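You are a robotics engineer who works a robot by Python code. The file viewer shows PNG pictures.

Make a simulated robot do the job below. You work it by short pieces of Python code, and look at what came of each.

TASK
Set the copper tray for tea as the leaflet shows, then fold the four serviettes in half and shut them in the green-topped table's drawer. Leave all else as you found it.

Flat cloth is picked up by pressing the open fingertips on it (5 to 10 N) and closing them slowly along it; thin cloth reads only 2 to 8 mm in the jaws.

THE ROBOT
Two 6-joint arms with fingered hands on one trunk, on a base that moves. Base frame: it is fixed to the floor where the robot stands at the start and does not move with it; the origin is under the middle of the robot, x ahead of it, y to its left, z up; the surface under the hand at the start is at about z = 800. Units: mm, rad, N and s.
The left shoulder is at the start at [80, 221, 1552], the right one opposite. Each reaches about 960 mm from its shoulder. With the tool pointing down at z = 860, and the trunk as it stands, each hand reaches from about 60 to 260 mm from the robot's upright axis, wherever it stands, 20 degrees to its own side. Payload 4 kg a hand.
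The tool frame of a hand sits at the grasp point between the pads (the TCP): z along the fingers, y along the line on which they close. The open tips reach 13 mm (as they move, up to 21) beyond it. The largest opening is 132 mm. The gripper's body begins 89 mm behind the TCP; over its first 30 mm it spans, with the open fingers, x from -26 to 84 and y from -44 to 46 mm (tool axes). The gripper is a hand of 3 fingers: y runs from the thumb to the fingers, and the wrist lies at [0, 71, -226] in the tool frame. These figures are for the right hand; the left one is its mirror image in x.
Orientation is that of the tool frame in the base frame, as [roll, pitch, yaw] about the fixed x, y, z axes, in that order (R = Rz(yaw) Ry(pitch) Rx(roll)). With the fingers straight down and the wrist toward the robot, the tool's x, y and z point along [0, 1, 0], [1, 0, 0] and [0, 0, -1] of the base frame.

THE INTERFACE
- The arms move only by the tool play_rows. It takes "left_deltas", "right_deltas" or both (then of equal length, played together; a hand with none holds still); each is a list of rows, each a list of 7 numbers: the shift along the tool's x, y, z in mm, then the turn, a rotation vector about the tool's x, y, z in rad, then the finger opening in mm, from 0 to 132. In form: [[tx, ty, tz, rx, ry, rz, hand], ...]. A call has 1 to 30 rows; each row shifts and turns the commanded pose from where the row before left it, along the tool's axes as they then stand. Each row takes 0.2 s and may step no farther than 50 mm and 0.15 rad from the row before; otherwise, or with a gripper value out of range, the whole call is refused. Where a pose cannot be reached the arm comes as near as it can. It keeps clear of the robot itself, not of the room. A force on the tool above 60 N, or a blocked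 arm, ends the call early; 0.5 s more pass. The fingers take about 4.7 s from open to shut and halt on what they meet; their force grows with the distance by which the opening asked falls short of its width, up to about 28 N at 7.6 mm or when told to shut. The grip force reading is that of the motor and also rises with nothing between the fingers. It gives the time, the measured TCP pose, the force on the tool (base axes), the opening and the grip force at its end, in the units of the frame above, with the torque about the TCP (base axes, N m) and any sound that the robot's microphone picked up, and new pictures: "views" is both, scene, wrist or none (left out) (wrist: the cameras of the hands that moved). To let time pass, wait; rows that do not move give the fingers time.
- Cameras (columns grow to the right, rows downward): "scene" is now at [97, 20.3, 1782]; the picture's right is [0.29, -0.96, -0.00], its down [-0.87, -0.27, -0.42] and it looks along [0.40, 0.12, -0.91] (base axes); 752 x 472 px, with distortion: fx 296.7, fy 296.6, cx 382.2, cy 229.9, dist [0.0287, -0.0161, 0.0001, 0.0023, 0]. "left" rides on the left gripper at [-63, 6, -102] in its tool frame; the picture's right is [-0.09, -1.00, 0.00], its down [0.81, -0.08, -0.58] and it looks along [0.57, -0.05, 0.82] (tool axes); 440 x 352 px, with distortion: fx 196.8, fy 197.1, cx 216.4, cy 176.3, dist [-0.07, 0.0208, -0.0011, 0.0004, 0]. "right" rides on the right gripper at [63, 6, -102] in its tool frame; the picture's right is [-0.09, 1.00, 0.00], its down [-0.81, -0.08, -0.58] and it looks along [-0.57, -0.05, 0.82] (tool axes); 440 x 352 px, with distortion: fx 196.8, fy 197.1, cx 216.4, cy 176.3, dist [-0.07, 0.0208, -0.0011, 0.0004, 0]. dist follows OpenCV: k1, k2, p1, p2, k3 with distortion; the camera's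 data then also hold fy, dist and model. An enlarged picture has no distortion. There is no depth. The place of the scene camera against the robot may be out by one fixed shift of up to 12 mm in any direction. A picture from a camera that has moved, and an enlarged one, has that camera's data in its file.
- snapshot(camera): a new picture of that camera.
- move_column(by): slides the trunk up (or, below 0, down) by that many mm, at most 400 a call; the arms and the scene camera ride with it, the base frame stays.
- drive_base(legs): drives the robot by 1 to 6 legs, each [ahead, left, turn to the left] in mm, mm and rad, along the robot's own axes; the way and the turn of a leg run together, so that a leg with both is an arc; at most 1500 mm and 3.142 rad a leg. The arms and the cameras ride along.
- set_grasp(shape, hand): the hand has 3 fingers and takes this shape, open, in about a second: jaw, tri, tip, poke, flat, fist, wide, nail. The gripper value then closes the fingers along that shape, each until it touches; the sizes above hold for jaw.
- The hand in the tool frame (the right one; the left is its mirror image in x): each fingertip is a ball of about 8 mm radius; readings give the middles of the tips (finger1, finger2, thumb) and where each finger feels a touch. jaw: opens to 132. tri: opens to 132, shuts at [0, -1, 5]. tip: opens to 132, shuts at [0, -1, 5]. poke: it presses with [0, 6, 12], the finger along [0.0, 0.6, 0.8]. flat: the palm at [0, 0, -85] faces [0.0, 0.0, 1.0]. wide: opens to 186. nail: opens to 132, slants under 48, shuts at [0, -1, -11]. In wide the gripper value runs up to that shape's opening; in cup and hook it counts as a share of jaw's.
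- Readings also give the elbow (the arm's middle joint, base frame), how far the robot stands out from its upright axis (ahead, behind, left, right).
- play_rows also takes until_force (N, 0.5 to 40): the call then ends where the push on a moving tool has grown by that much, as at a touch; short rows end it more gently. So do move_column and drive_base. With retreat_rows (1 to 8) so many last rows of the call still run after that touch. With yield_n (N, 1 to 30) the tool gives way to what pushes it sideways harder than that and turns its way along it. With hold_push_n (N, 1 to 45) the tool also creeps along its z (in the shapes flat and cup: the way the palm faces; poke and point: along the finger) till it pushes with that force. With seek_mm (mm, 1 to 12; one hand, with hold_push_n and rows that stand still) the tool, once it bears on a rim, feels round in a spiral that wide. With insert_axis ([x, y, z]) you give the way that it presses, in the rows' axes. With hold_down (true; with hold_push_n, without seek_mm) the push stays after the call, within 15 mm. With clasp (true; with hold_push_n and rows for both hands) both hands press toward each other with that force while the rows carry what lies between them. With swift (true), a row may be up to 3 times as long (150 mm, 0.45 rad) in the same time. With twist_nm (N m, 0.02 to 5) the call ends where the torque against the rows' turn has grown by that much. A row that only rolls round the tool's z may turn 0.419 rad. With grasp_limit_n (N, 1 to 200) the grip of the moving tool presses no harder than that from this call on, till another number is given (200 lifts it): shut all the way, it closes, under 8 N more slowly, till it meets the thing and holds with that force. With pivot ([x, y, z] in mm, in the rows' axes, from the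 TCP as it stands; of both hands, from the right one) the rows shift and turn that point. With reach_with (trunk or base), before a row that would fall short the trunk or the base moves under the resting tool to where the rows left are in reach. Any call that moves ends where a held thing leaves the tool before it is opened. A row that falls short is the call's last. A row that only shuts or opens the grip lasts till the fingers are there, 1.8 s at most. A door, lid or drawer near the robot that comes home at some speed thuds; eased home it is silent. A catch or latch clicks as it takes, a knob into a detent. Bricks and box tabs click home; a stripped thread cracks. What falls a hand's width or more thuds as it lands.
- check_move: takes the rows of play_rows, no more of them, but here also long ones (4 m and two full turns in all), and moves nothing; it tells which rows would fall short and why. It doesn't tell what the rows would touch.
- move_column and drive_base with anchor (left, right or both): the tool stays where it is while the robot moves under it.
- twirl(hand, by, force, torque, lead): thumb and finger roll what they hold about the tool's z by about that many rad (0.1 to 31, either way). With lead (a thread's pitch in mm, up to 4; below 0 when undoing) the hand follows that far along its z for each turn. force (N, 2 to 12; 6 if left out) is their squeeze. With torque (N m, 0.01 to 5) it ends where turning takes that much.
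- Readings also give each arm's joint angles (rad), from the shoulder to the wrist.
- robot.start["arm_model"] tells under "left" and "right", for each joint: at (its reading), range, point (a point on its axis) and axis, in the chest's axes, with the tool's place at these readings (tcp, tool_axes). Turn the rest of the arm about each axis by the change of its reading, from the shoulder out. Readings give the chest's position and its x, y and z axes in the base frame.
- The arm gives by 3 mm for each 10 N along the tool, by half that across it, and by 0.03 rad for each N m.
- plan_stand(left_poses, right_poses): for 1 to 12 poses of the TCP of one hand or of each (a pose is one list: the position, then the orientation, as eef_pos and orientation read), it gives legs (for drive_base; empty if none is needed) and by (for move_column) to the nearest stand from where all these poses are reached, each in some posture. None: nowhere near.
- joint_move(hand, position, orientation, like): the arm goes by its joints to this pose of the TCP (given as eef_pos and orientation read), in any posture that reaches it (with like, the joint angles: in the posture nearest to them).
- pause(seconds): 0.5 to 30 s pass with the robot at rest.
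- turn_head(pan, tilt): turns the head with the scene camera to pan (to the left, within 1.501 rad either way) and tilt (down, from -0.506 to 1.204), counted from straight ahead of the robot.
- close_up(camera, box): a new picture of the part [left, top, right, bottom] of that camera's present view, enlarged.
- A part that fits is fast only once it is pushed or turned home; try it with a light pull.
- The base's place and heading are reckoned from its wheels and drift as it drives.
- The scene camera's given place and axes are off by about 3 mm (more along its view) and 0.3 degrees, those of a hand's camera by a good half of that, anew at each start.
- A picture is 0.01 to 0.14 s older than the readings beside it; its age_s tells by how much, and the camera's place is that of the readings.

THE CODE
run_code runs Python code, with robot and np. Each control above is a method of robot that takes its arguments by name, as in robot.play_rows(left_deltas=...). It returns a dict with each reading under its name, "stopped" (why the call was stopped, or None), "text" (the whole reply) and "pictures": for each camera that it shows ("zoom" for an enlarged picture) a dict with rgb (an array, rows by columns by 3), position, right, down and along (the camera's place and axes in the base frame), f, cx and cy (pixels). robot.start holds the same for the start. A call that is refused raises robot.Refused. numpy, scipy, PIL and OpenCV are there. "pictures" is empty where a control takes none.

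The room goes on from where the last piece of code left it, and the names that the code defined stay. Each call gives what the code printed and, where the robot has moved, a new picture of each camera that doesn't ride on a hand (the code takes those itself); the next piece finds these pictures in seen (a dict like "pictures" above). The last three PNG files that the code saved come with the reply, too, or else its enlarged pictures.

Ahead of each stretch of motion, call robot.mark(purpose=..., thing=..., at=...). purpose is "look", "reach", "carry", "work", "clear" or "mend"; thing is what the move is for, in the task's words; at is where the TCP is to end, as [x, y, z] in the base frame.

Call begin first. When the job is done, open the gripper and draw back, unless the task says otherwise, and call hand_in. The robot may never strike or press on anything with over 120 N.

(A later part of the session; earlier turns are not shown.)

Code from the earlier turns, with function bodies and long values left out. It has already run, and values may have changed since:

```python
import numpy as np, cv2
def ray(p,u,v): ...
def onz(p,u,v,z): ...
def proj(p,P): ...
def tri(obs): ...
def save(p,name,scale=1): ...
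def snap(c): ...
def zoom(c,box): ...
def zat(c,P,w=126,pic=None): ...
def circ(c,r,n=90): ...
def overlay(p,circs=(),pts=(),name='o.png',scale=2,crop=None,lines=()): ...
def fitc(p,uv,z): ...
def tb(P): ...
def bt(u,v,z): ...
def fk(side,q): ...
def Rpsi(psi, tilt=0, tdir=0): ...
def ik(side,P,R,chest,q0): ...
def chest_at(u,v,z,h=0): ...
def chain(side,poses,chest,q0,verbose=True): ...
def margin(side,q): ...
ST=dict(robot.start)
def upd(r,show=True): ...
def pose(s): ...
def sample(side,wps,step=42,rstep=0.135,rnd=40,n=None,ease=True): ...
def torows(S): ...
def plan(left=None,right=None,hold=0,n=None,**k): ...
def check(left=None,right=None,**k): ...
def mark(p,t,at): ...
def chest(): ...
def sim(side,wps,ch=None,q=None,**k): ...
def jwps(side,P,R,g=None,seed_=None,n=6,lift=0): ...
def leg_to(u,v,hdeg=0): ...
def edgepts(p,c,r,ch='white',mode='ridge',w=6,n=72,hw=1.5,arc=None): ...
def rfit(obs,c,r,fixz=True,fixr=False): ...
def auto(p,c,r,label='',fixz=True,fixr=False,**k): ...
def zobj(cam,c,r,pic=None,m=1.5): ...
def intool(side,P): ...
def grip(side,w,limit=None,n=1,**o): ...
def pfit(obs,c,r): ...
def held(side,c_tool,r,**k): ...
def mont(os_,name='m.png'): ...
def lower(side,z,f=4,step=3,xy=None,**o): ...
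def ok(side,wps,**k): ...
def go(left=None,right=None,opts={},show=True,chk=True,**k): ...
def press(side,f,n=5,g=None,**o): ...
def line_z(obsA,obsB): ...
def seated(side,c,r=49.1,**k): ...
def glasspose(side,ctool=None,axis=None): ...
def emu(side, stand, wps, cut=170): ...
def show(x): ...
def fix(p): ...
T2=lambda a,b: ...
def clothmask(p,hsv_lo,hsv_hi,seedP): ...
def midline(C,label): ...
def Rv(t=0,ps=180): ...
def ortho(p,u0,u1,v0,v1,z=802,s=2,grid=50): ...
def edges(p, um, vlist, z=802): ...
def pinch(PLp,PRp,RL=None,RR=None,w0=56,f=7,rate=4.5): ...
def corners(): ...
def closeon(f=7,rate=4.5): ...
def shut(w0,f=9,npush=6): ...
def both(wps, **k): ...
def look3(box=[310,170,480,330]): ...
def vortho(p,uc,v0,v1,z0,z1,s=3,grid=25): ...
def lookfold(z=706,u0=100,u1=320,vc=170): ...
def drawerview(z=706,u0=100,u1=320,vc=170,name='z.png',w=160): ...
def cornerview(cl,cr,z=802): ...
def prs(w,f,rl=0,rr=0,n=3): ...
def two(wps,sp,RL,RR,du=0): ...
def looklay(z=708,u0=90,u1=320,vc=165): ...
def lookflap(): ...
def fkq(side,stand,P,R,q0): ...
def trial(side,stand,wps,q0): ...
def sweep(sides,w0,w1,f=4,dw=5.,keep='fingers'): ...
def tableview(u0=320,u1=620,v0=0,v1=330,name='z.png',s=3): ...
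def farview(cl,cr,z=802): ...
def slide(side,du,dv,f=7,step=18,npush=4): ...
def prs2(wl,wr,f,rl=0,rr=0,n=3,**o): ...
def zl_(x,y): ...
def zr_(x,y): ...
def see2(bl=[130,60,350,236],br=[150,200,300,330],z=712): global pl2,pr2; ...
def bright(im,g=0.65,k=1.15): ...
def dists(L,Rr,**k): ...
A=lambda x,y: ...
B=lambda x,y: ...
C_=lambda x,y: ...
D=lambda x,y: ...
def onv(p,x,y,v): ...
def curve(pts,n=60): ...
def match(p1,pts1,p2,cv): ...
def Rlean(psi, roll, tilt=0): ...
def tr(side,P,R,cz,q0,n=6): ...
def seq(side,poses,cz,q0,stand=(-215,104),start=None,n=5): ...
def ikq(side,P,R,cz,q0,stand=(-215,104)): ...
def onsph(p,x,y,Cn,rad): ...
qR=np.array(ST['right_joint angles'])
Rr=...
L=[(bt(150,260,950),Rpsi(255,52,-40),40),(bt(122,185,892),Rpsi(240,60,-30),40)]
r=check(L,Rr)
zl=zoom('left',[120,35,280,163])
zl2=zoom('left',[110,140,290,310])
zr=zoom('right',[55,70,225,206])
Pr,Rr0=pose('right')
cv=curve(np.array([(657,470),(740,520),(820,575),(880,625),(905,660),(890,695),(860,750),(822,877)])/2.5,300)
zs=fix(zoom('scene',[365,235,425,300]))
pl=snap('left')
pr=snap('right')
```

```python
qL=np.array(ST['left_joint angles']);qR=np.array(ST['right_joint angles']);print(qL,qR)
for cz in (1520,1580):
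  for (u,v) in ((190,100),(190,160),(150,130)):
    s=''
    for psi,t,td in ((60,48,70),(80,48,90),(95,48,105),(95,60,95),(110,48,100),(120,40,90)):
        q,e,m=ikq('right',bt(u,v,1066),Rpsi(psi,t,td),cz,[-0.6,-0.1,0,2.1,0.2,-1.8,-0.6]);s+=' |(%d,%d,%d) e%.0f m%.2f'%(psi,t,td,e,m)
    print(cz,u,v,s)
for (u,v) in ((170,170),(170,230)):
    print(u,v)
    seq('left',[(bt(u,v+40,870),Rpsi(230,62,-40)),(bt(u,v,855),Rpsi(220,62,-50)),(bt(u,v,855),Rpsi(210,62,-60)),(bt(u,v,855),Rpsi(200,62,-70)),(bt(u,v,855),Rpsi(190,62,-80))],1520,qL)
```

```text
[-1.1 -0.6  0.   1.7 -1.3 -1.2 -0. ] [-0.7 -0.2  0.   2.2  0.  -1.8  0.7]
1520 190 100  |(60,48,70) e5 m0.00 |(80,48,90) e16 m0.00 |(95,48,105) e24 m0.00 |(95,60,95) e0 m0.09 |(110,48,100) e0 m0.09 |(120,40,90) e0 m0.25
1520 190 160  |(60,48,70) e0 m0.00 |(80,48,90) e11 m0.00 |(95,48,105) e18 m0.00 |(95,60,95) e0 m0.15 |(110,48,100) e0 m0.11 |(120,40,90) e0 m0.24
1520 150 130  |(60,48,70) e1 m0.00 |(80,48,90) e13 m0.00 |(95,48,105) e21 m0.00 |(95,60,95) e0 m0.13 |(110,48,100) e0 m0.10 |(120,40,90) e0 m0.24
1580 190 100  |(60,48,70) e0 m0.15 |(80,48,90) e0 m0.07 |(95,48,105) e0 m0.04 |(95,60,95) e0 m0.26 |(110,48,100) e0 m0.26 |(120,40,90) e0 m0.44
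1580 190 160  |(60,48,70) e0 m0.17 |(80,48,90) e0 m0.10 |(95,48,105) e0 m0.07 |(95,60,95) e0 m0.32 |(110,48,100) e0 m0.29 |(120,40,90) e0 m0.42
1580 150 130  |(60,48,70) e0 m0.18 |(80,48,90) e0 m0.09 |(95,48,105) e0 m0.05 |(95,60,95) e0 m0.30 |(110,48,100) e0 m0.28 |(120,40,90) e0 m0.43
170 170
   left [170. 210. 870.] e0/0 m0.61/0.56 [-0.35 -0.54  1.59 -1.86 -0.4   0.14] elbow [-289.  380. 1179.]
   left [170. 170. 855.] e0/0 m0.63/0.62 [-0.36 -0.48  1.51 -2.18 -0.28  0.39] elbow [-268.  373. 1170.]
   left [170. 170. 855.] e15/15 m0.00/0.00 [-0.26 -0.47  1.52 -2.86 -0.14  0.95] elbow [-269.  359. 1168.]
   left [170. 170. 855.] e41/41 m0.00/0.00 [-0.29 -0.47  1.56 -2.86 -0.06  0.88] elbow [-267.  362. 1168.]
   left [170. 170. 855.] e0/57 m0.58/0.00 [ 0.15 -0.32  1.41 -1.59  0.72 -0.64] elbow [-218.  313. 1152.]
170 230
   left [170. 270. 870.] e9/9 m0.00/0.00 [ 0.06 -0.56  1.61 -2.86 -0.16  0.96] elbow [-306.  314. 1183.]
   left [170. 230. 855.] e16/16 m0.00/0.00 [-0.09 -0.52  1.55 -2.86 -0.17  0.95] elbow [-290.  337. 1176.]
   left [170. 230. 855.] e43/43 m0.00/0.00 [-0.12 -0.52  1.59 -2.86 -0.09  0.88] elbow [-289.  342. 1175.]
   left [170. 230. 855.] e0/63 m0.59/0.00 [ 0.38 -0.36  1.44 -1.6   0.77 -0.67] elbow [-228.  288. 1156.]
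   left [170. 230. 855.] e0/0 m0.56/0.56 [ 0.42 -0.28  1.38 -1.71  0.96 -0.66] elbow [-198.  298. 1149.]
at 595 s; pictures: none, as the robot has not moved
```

```python
for (u,v) in ((190,170),(240,190),(190,230)):
  print(u,v)
  for al in (-55,-65,-75,-85):
    s=''
    for t in (30,38,46,54):
        q,e,m=ikq('left',bt(u,v,860),Rpsi(al+270,t,al),1520,[-0.2,-0.4,0,1.5,0.0,-0.5,-2.2]);s+=' |t%d e%.0f q456 %.1f %.2f %.2f'%(t,e,q[4],q[5],q[6])
    print(al,s)
```

```text
190 170
-55  |t30 e0 q456 -0.6 -0.71 -1.54 |t38 e0 q456 -0.6 -0.52 -1.45 |t46 e0 q456 -0.7 -0.31 -1.32 |t54 e0 q456 -1.1 -0.11 -0.89
-65  |t30 e0 q456 -0.4 -0.59 -1.93 |t38 e0 q456 -0.2 -0.40 -2.06 |t46 e0 q456 0.3 -0.25 -2.45 |t54 e7 q456 0.9 -0.19 -3.00
-75  |t30 e0 q456 0.0 -0.54 -2.42 |t38 e0 q456 0.4 -0.45 -2.73 |t46 e6 q456 0.7 -0.41 -3.00 |t54 e25 q456 0.8 -0.38 -3.00
-85  |t30 e0 q456 0.3 -0.60 -2.87 |t38 e9 q456 0.6 -0.57 -3.00 |t46 e26 q456 0.7 -0.56 -3.00 |t54 e43 q456 0.8 -0.55 -3.00
240 190
-55  |t30 e0 q456 -0.5 -0.66 -1.76 |t38 e0 q456 -0.4 -0.47 -1.75 |t46 e0 q456 -0.3 -0.28 -1.82 |t54 e0 q456 0.4 -0.10 -2.39
-65  |t30 e0 q456 -0.2 -0.57 -2.18 |t38 e0 q456 0.1 -0.43 -2.37 |t46 e0 q456 0.6 -0.33 -2.77 |t54 e11 q456 0.9 -0.29 -3.00
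-75  |t30 e0 q456 0.2 -0.58 -2.63 |t38 e0 q456 0.5 -0.51 -2.90 |t46 e12 q456 0.7 -0.49 -3.00 |t54 e29 q456 0.8 -0.47 -3.00
-85  |t30 e1 q456 0.4 -0.65 -3.00 |t38 e16 q456 0.5 -0.63 -3.00 |t46 e32 q456 0.6 -0.63 -3.00 |t54 e48 q456 0.7 -0.63 -3.00
190 230
-55  |t30 e0 q456 -0.4 -0.57 -1.89 |t38 e0 q456 -0.2 -0.39 -2.03 |t46 e0 q456 0.3 -0.23 -2.49 |t54 e9 q456 0.9 -0.18 -3.00
-65  |t30 e0 q456 0.0 -0.53 -2.41 |t38 e0 q456 0.4 -0.43 -2.75 |t46 e8 q456 0.7 -0.40 -3.00 |t54 e27 q456 0.8 -0.37 -3.00
-75  |t30 e0 q456 0.4 -0.58 -2.89 |t38 e10 q456 0.6 -0.56 -3.00 |t46 e28 q456 0.6 -0.54 -3.00 |t54 e45 q456 0.7 -0.54 -3.00
-85  |t30 e16 q456 0.4 -0.68 -3.00 |t38 e32 q456 0.5 -0.67 -3.00 |t46 e48 q456 0.6 -0.68 -3.00 |t54 e63 q456 0.7 -0.70 -3.00
at 595 s; pictures: none, as the robot has not moved
```

```python
Rr=[(bt(212,100,1066),Rpsi(30,56,36),0),(bt(222,92,1066),Rpsi(65,63,66),0),(bt(235,85,1068),Rpsi(103,60,100),0)]
L=[(bt(135,240,905),Rpsi(225,50,-45),40),(bt(160,255,915),Rpsi(208,44,-62),40)]
seq('right',[w[:2] for w in Rr],1520,qR);seq('left',[w[:2] for w in L],1520,qL)
r=check(L,Rr,rstep=0.11)
if 'every row is in reach' in r['text']:
    mark('mend','orange serviette',bt(235,85,1068))
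    go(L,Rr,hold=5,rstep=0.11)
    pl=snap('left');pr=snap('right')
    save(bright(np.hstack([pl['rgb'],pr['rgb']]),0.75,1.05),'m.png',2);save(zoom('scene',[290,190,450,330]),'z.png',1.3)
```

```text
right [ 212.  100. 1066.] e0/0 m0.30/0.19 [-0.49 -0.27  2.25  0.11 -1.71 -0.04] elbow [-193. -147. 1148.]
   right [ 222.   92. 1066.] e0/0 m0.31/0.31 [-0.18 -0.2   2.13  0.34 -1.7  -0.87] elbow [-173. -124. 1145.]
   right [ 235.   85. 1068.] e0/0 m0.09/0.09 [-0.11  0.08  1.87  0.37 -1.92 -1.53] elbow [ -70. -110. 1150.]
   left [135. 240. 905.] e0/0 m0.47/0.47 [-0.12 -0.68  1.89 -0.72 -0.22 -1.28] elbow [-343.  349. 1204.]
   left [160. 255. 915.] e2/2 m0.00/0.00 [ 0.21 -0.55  1.93  0.68 -0.54 -3.  ] elbow [-297.  291. 1180.]
18 rows: every row is in reach
left fingertips at the last pose, as now bent (base frame): [[174.0, 220.0, 902.0], [179.0, 203.0, 919.0], [230.0, 230.0, 912.0]]
right fingertips at the last pose, as now bent (base frame): [[235.0, 47.0, 1064.0], [259.0, 49.0, 1066.0], [247.0, 43.0, 1066.0]]
t 599.2 stopped: None
  left [160.4 255.  914.4] psi -152.0 tilt 43.9 w 41.1 gf 0.0 F [0.9, -1.6, 0.5]
  right [ 236.    84.5 1067.6] psi 105.9 tilt 60.0 w 0.0 gf 27.5 F [-2.9, -3.9, -0.5]
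at 600 s; pictures: scene, m.png, z.png
```

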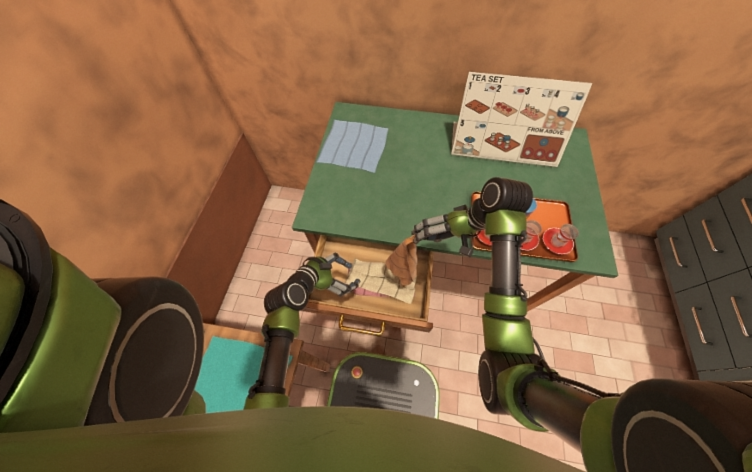

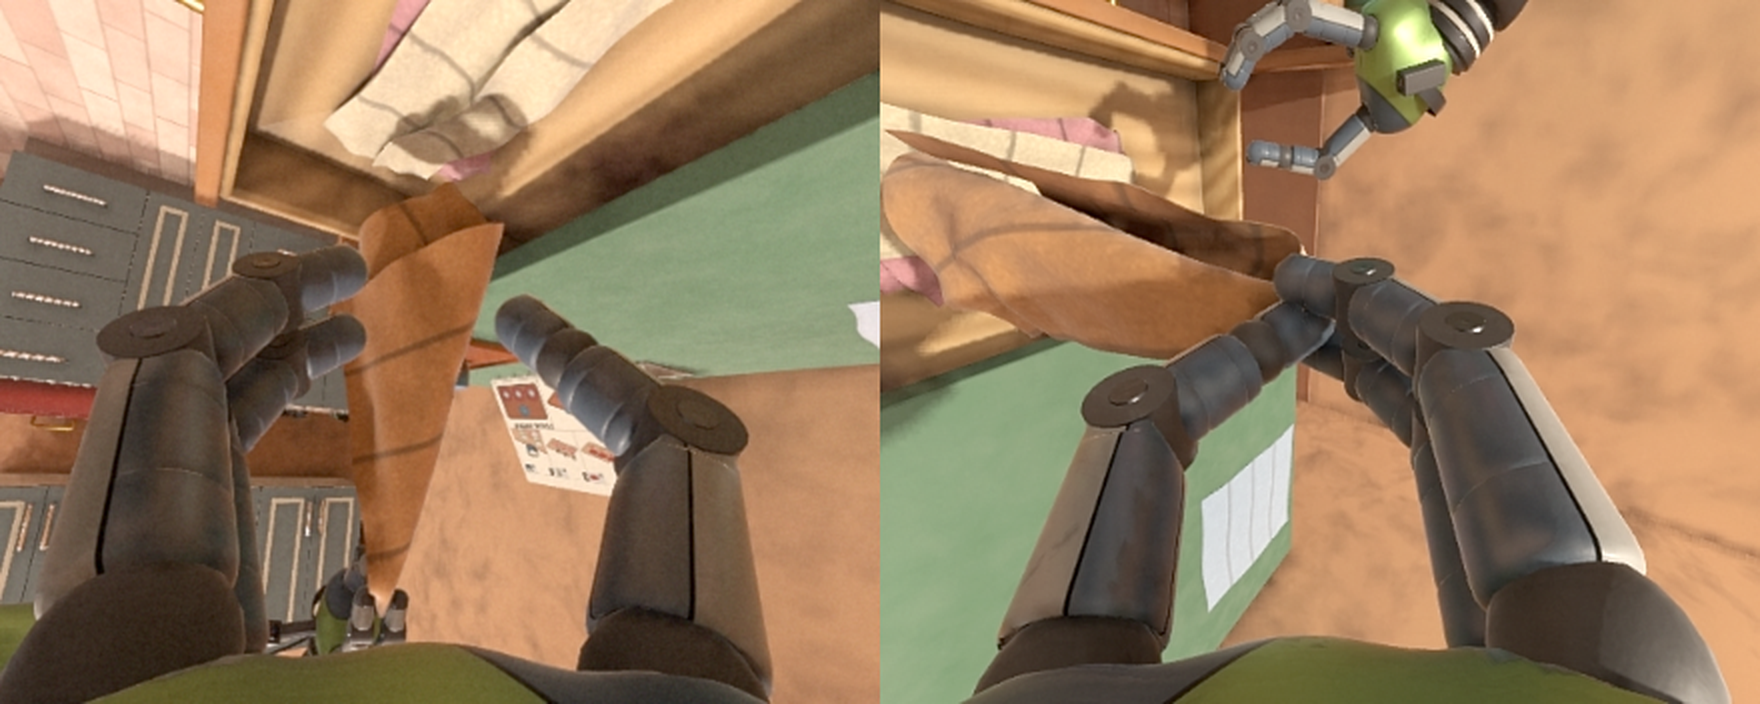

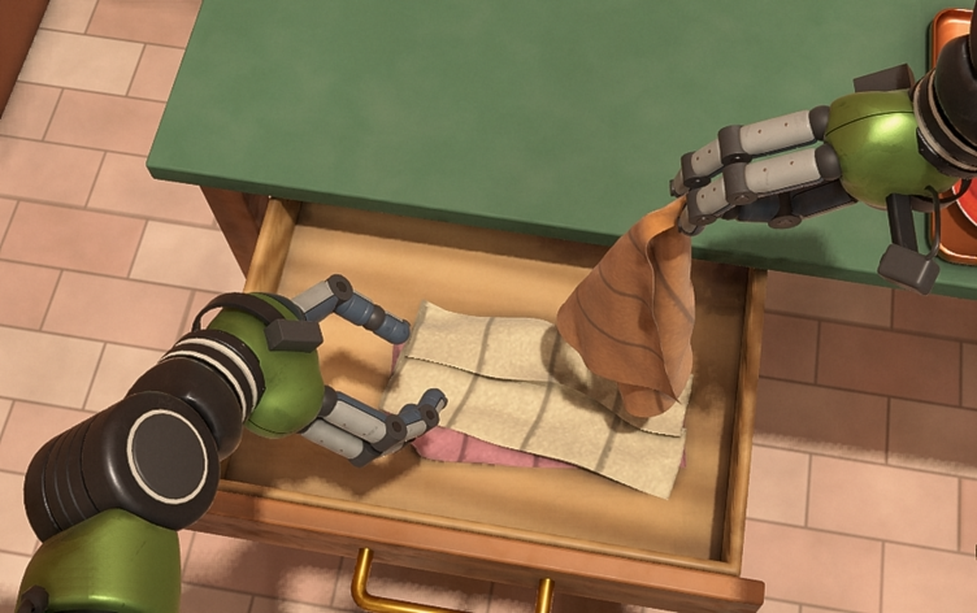

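```python
zl=zoom('left',[150,80,290,192]);zr=zoom('right',[0,40,225,200]);zs=fix(zoom('scene',[370,225,425,295]))
save(bright(zl['rgb'],0.7,1.05),'a.png',2);save(bright(zr['rgb'],0.75,1.0),'b.png',2.5);save(zs,'z.png',1.5)
```

```text
at 602 s; pictures: a.png, b.png, z.png
```

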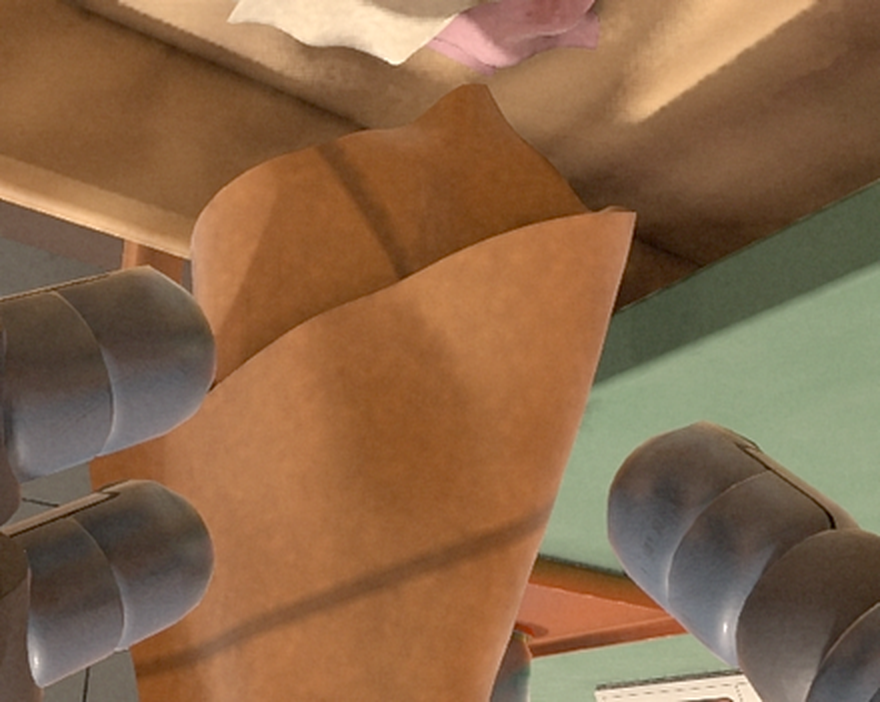

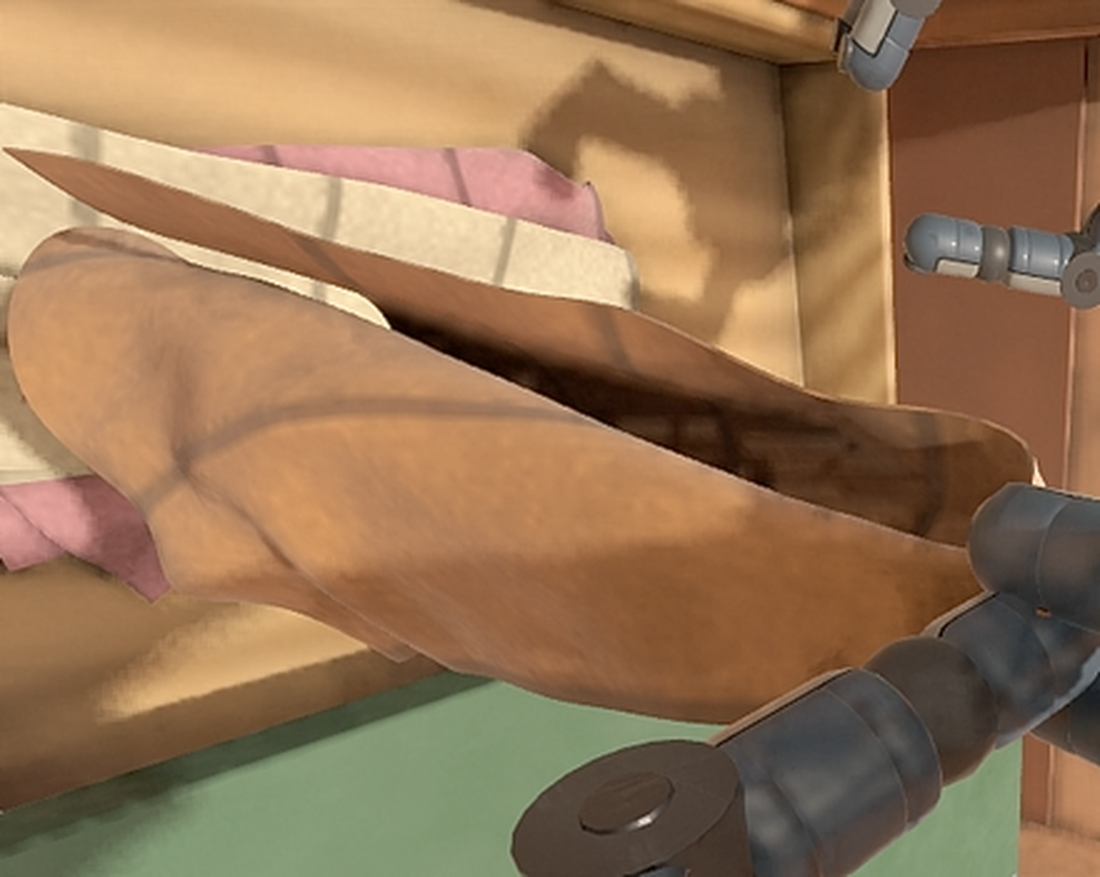

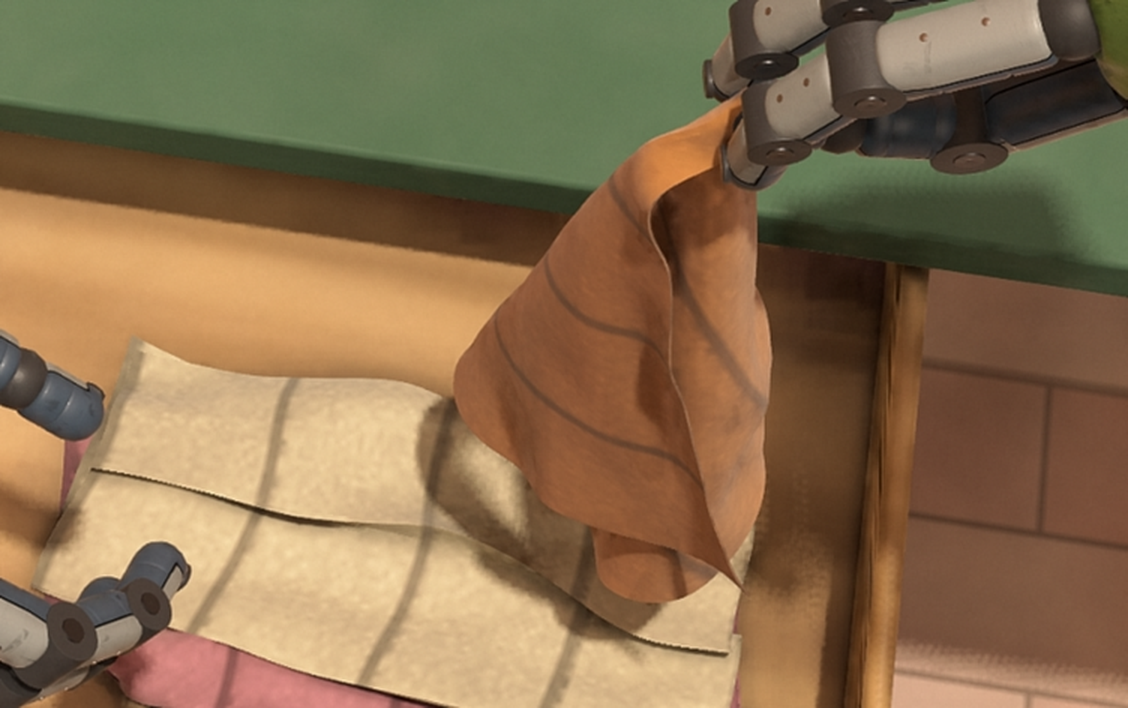

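```python
X,e=tri([(zs,741/1.5,589/1.5),(zr,5/2.5,150/2.5)]);print(tb(X),e,proj(zl,X)*2)
Pr,Rr0=pose('right');print(np.linalg.norm(X-Pr))
for rad in (225,235): print(tb(onsph(zr,2,60,Pr,rad)))
cv=curve(np.array([(5,150),(60,185),(110,215),(180,248),(270,275),(370,300),(390,325)])/2.5,200)
match(zs,np.array([(720,572),(680,552),(640,540),(590,525),(545,505),(520,465),(470,428)])/1.5,zr,cv)
cv=curve(np.array([(215,388),(300,322),(400,280),(500,232),(590,212),(635,213)])/2,200)
match(zs,np.array([(590,525),(545,505),(520,465),(470,428),(455,380)])/1.5,zl,cv)
```

```text
[179.4  63.5 843.8] [1.4, 1.4] [[102.9 414.2]]
231.82700277991674
[178.8  60.4 851.3]
[178.4  63.2 840.8]
(np.float64(480.0), np.float64(381.3333333333333)) [185.7  71.5 841.4] 0.0
(np.float64(453.3333333333333), np.float64(368.0)) [192.8  84.4 834.2] 0.0
(np.float64(426.6666666666667), np.float64(360.0)) [197.2  97.3 827.2] 0.0
(np.float64(393.3333333333333), np.float64(350.0)) [201.8 113.7 821. ] 0.1
(np.float64(363.3333333333333), np.float64(336.6666666666667)) [206.1 129.  821.8] 0.1
(np.float64(346.6666666666667), np.float64(310.0)) [216.  137.1 819.2] 3.8
(np.float64(313.3333333333333), np.float64(285.3333333333333)) [224.3 150.9 803.5] 12.6
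(np.float64(393.3333333333333), np.float64(350.0)) [193.8 114.  844.2] 0.0
(np.float64(363.3333333333333), np.float64(336.6666666666667)) [201.3 129.  835.6] 0.0
(np.float64(346.6666666666667), np.float64(310.0)) [217.  138.9 825.6] 0.1
(np.float64(313.3333333333333), np.float64(285.3333333333333)) [230.2 157.2 817.6] 0.1
(np.float64(303.3333333333333), np.float64(253.33333333333334)) [250.2 165.1 808. ] 0.0
at 602 s; pictures: none, as the robot has not moved
```

```python
Rr=[(bt(230,90,1068),Rpsi(65,60,62),0),(bt(225,95,1068),Rpsi(26,60,23),0)]
L=[(bt(135,220,905),Rpsi(232,50,-38),38),(bt(112,168,892),Rpsi(255,60,-15),36)]
qL=np.array(ST['left_joint angles']);qR=np.array(ST['right_joint angles'])
seq('right',[w[:2] for w in Rr],1520,qR);seq('left',[w[:2] for w in L],1520,qL)
r=check(L,Rr,rstep=0.08)
if 'every row is in reach' in r['text']:
    mark('mend','orange serviette',bt(225,95,1068))
    go(L,Rr,hold=5,rstep=0.08)
    pl=snap('left');pr=snap('right')
    save(bright(np.hstack([pl['rgb'],pr['rgb']]),0.75,1.05),'m.png',2);save(zoom('scene',[290,190,450,330]),'z.png',1.3)
```

```text
right [ 230.   90. 1068.] e0/0 m0.30/0.12 [-0.23 -0.19  2.15  0.24 -1.7  -0.82] elbow [-170. -125. 1145.]
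   right [ 225.   95. 1068.] e0/0 m0.33/0.33 [-0.62 -0.28  2.23 -0.11 -1.62  0.16] elbow [-193. -157. 1149.]
   left [135. 220. 905.] e0/0 m0.49/0.19 [-0.52 -0.67  1.89 -1.17 -0.65 -0.6 ] elbow [-312.  425. 1202.]
   left [112. 168. 892.] e0/0 m0.35/0.35 [-1.33 -0.44  1.64 -1.1  -1.66  0.09] elbow [-167.  446. 1165.]
18 rows: every row is in reach
left fingertips at the last pose, as now bent (base frame): [[126.0, 121.0, 879.0], [137.0, 116.0, 900.0], [155.0, 171.0, 890.0]]
right fingertips at the last pose, as now bent (base frame): [[238.0, 67.0, 1064.0], [246.0, 45.0, 1067.0], [238.0, 55.0, 1067.0]]
t 606.3 stopped: None
  left [112.  167.8 892.1] psi -104.9 tilt 60.1 w 36.0 gf 0.2 F [-0.6, 0.3, -0.2]
  right [ 224.9   95.1 1068.4] psi 28.8 tilt 60.1 w 0.0 gf 28.1 F [-0.1, -1.5, -1.4]
at 607 s; pictures: scene, m.png, z.png
```

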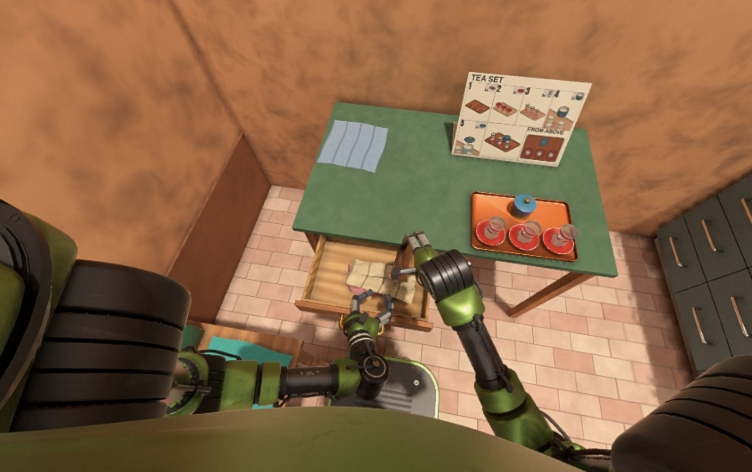

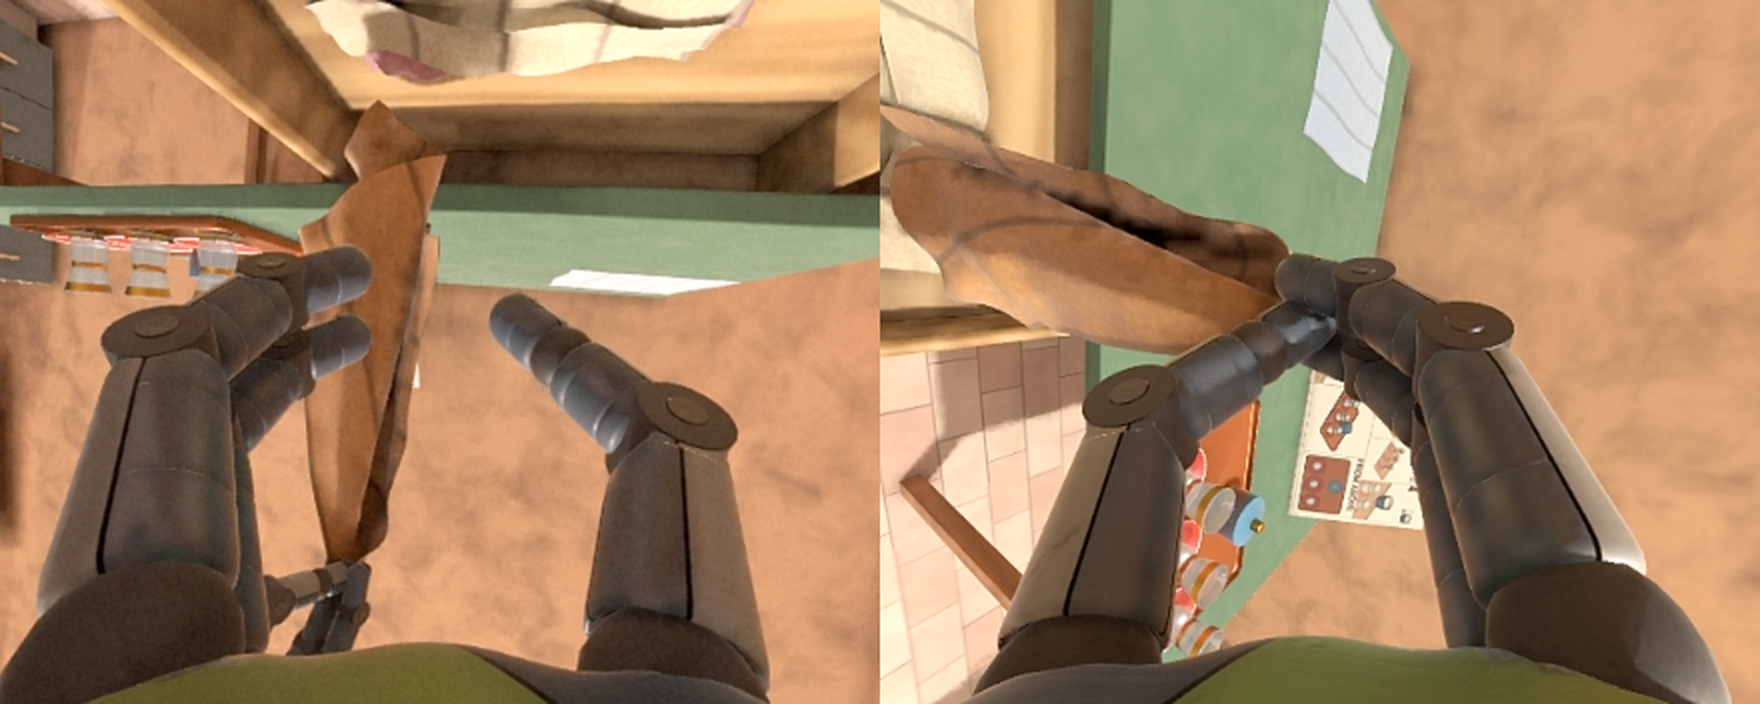

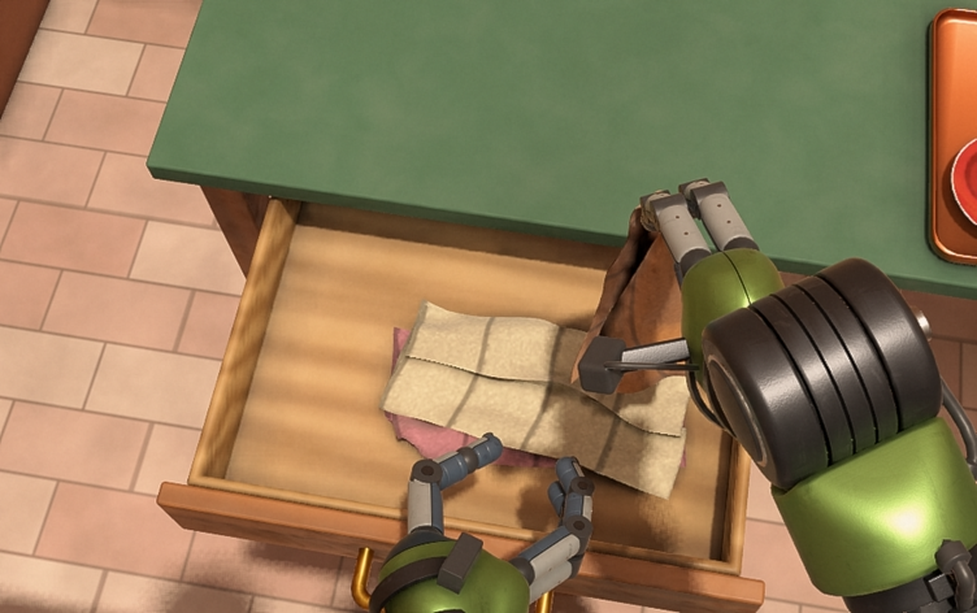

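```python
zl=zoom('left',[150,45,270,200]);zr=zoom('right',[0,30,140,150]);zs=fix(zoom('scene',[370,235,410,285]))
save(bright(zl['rgb'],0.7,1.05),'a.png',2.5);save(bright(zr['rgb'],0.75,1.0),'b.png',2);save(zs,'z.png',1.2)
```

```text
at 607 s; pictures: a.png, b.png, z.png
```

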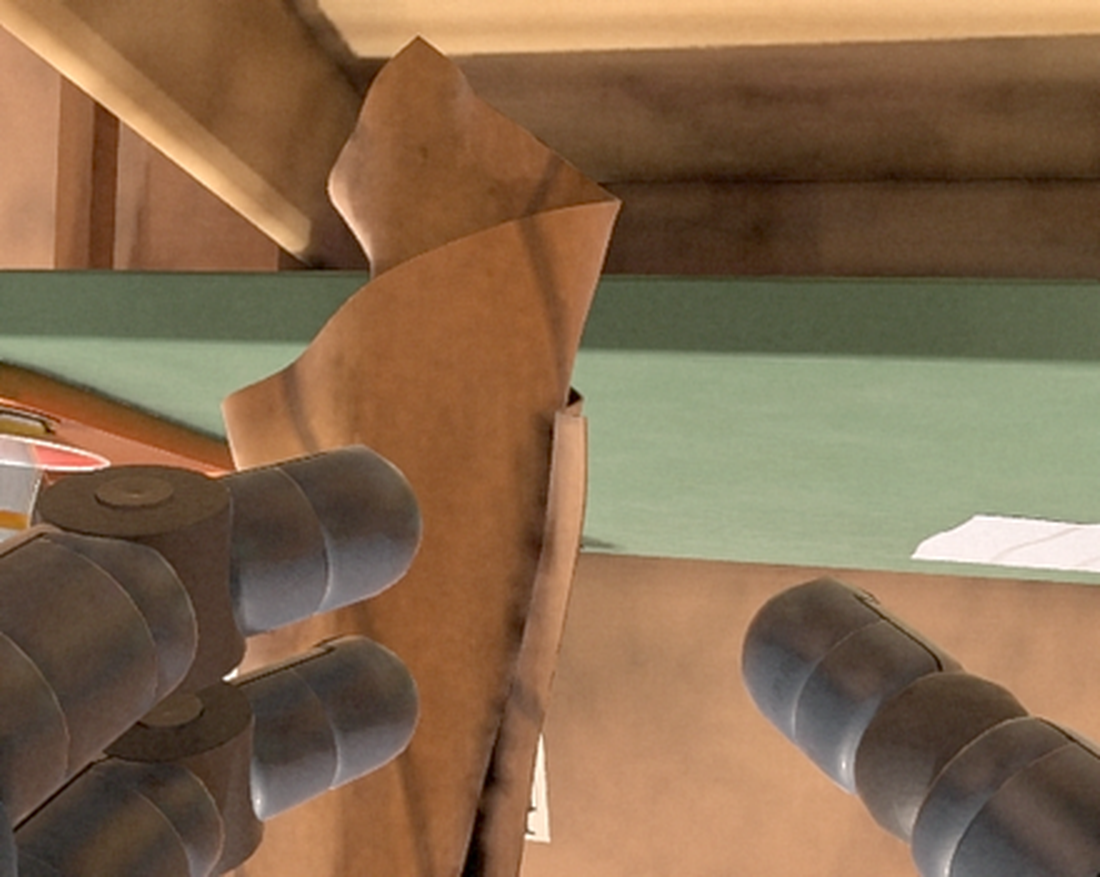

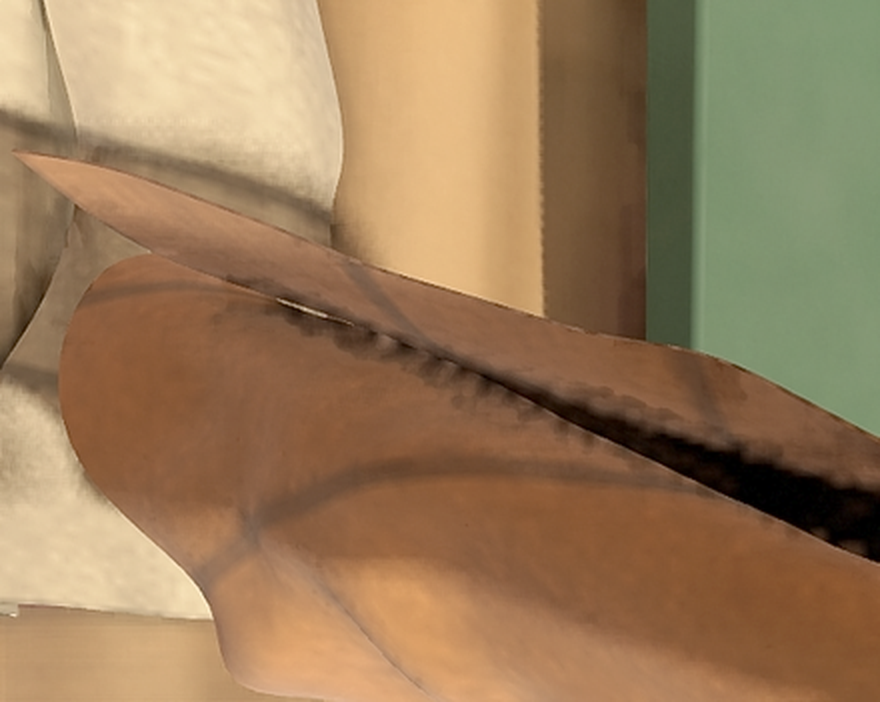

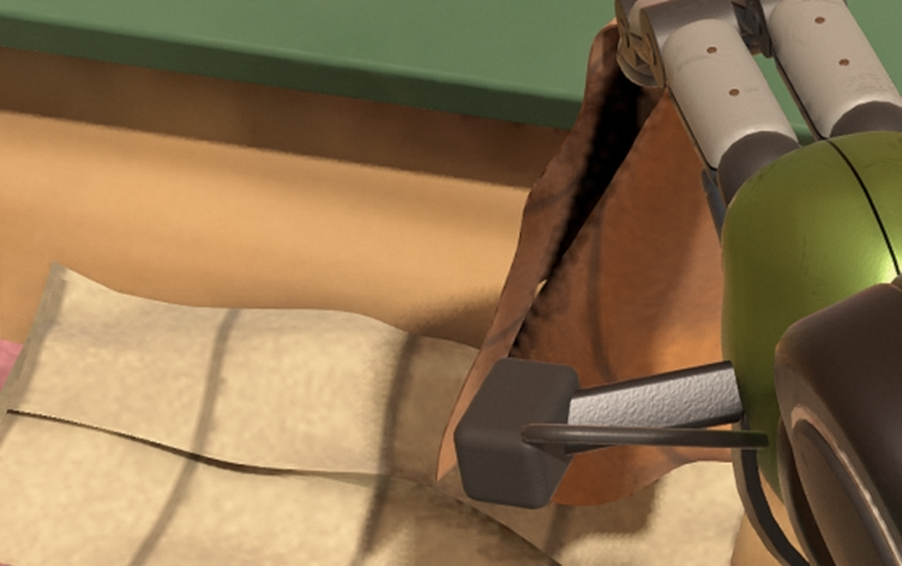

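```python
BRp,e=tri([(zl,583/2.5,417/2.5),(zr,14/2,152/2)]);print(tb(BRp),e)
X,e=tri([(zl,583/2.5,417/2.5),(zs,438/1.2,480/1.2)]);print(tb(X),e)
cv=curve(np.array([(583,417),(586,470),(580,540),(560,640),(540,730),(520,877)])/2.5,200)
match(zr,np.array([(60,158),(110,168),(200,205),(330,250),(480,300)])/2,zl,cv)
print('lower edge')
cv=curve(np.array([(583,417),(570,414),(557,412),(575,403),(583,398),(572,388)])/2.5,200)
match(zr,np.array([(45,180),(80,210),(150,252),(220,280)])/2,zl,cv)
print('lobe')
cv=curve(np.array([(620,202),(560,207),(500,222),(430,250),(370,283),(330,320),(295,365),(225,403)])/2.5,200)
match(zr,np.array([(140,255),(95,280),(65,340),(62,410),(90,485),(150,540)])/2,zl,cv)
```

```text
[189.1 148.  846.8] [0.3, 0.3]
[184.9 149.  847.7] [0.3, 0.3]
(np.float64(30.0), np.float64(79.0)) [192.  148.3 855.5] 0.0
(np.float64(55.0), np.float64(84.0)) [194.6 147.7 865.4] 0.0
(np.float64(100.0), np.float64(102.5)) [203.4 145.3 869.8] 0.0
(np.float64(165.0), np.float64(125.0)) [204.9 139.9 908.3] 0.0
(np.float64(240.0), np.float64(150.0)) [214.1 136.2 930.2] 0.0
lower edge
(np.float64(22.5), np.float64(90.0)) [192.6 145.5 845.8] 0.0
(np.float64(40.0), np.float64(105.0)) [196.5 142.3 844.6] 0.0
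(np.float64(75.0), np.float64(126.0)) [205.3 138.4 842.5] 0.0
(np.float64(110.0), np.float64(140.0)) [215.1 136.5 840.5] 0.0
lobe
(np.float64(70.0), np.float64(127.5)) [217.4 140.5 797.9] 0.0
(np.float64(47.5), np.float64(140.0)) [209.2 133.7 802.1] 0.1
(np.float64(32.5), np.float64(170.0)) [202.3 121.6 808.5] 0.0
(np.float64(31.0), np.float64(205.0)) [198.9 108.9 815.5] 0.0
(np.float64(45.0), np.float64(242.5)) [199.2  96.2 823.5] 0.0
(np.float64(75.0), np.float64(270.0)) [205.4  87.2 827.5] 0.0
at 607 s; pictures: none, as the robot has not moved
```

```python
Rg=Rpsi(247,62,-23);Cc=bt(204.5,141.7,861)-3*Rg[:,1];Pg=Cc-4*Rg[:,2]
mark('reach','orange serviette',Pg)
go(left=[(Pg-42*Rg[:,2],Rg,21),(Pg,Rg,21)],step=18,rnd=10,hold=2)
pl=snap('left');pr=snap('right')
zl=zoom('left',[120,90,280,220]);zr=zoom('right',[0,20,140,140])
save(bright(np.hstack([pl['rgb'],pr['rgb']]),0.75,1.05),'m.png',2);save(bright(np.hstack([zl['rgb'],zr['rgb']]),0.7,1.05),'o.png',2)
```

```text
t 609.0 stopped: None
  left [202.7 145.7 863.3] psi -113.1 tilt 62.0 w 22.4 gf 0.0 F [-0.6, 0.3, 0.3]
  right [ 224.9   95.  1068.3] psi 28.8 tilt 60.1 w 0.0 gf 28.1 F [0.1, -1.5, -1.2]
at 609 s; pictures: scene, m.png, o.png
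```

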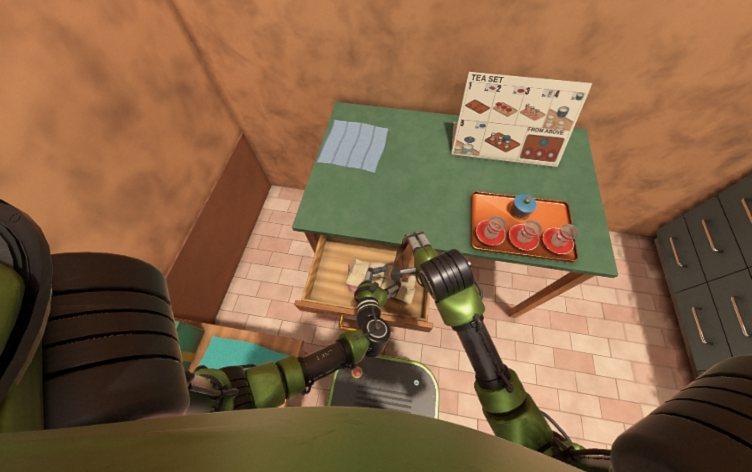

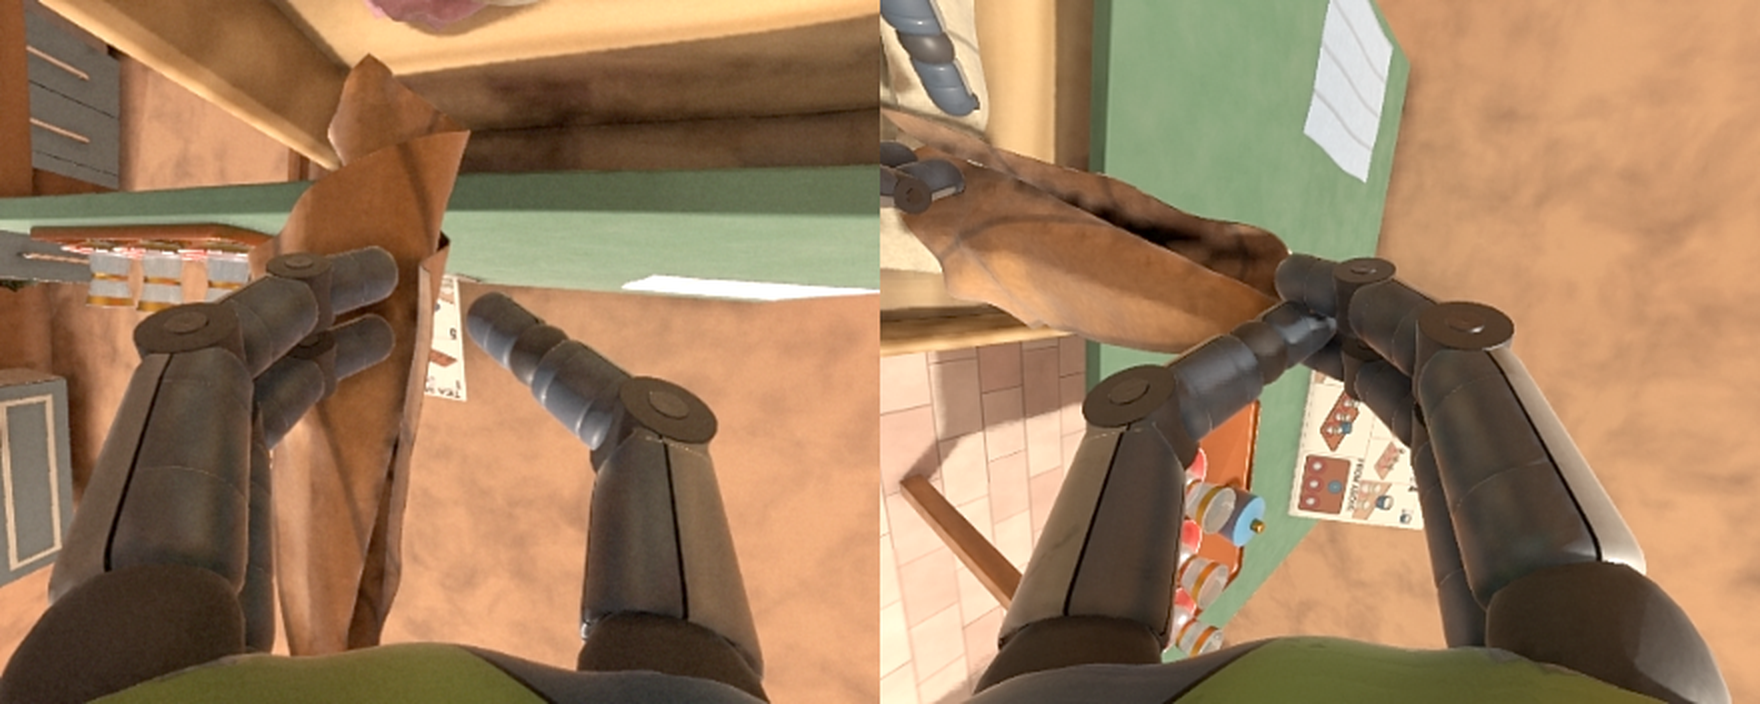

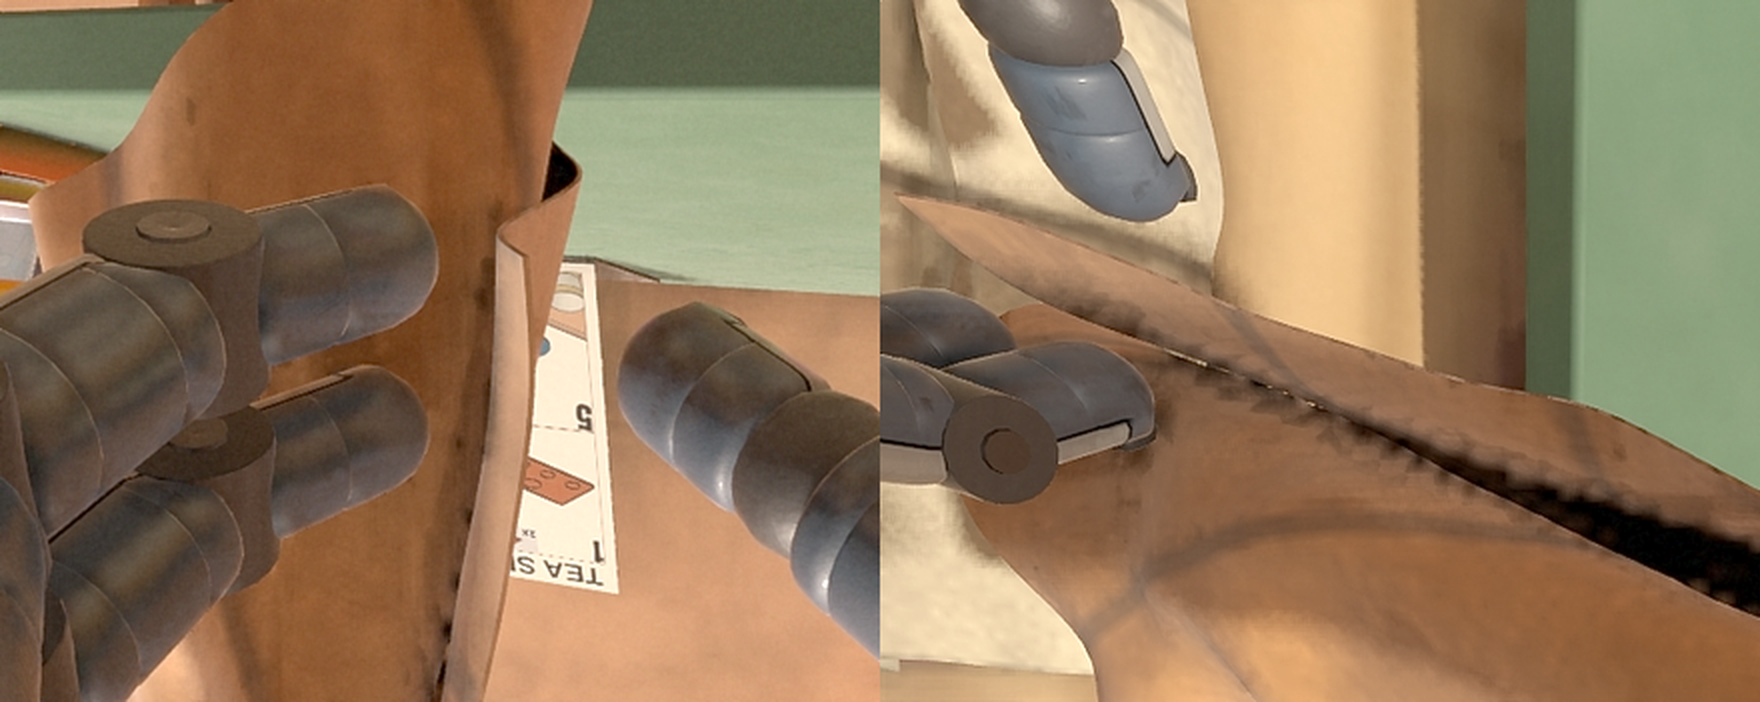

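```python
mark('reach','orange serviette',Pg)
grip('left',0,n=2)
L=[(bt(205,225,905),Rpsi(228,50,-28),0),(bt(235,275,985),Rpsi(208,42,-16),0),(bt(275,282,1075),Rpsi(192,36,-5),0)]
Rr=[(bt(235,85,1066),Rpsi(30,59,30),0),(bt(250,78,1068),Rpsi(35,58,38),0),(bt(275,76,1075),Rpsi(40,58,48),0)]
qL=np.array(ST['left_joint angles']);qR=np.array(ST['right_joint angles'])
seq('right',[w[:2] for w in Rr],1520,qR);seq('left',[w[:2] for w in L],1520,qL)
r=check(L,Rr,step=32);dists(L,Rr,step=32)
zl=zoom('left',[120,90,280,220]);zr=zoom('right',[0,20,140,140])
save(bright(np.hstack([zl['rgb'],zr['rgb']]),0.7,1.05),'o.png',2)
```

```text
t 611.4 stopped: None
  left [202.8 145.7 863.5] psi -113.1 tilt 62.1 w 0.0 gf 28.2 F [-0.5, -0.2, 1.3]
  right [ 224.9   95.  1068. ] psi 28.8 tilt 59.9 w 0.0 gf 27.8 F [-0.1, -1.0, -2.2]
[[-11.3, 1.8, 5.1], [12.4, 1.3, 4.7], [-1.0, -4.8, 2.9]]
   right [ 235.   85. 1066.] e0/0 m0.34/0.33 [-0.48 -0.27  2.23  0.01 -1.63 -0.04] elbow [-194. -147. 1149.]
   right [ 250.   78. 1068.] e0/0 m0.32/0.32 [-0.35 -0.21  2.19  0.13 -1.69 -0.25] elbow [-178. -132. 1146.]
   right [ 275.   76. 1075.] e0/0 m0.22/0.22 [-0.22 -0.1   2.11  0.26 -1.79 -0.44] elbow [-139. -118. 1143.]
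   left [205. 225. 905.] e0/0 m0.64/0.63 [-0.46 -0.51  1.78 -1.33 -0.67 -0.64] elbow [-272.  391. 1174.]
   left [235. 275. 985.] e0/0 m0.53/0.53 [-0.24 -0.53  2.04 -1.11 -0.48 -1.46] elbow [-289.  362. 1177.]
   left [ 275.  282. 1075.] e0/0 m0.32/0.32 [-0.2  -0.4   2.25 -0.53 -0.62 -2.43] elbow [-246.  347. 1160.]
11 rows: every row is in reach
left fingertips at the last pose, as now bent (base frame): [[322.0, 242.0, 1068.0], [321.0, 219.0, 1072.0], [325.0, 231.0, 1075.0]]
right fingertips at the last pose, as now bent (base frame): [[280.0, 40.0, 1073.0], [294.0, 20.0, 1071.0], [285.0, 28.0, 1075.0]]
[212, 209, 208, 210, 211, 210, 211, 211, 209, 206, 205, 206]
at 612 s; pictures: scene, o.png
```

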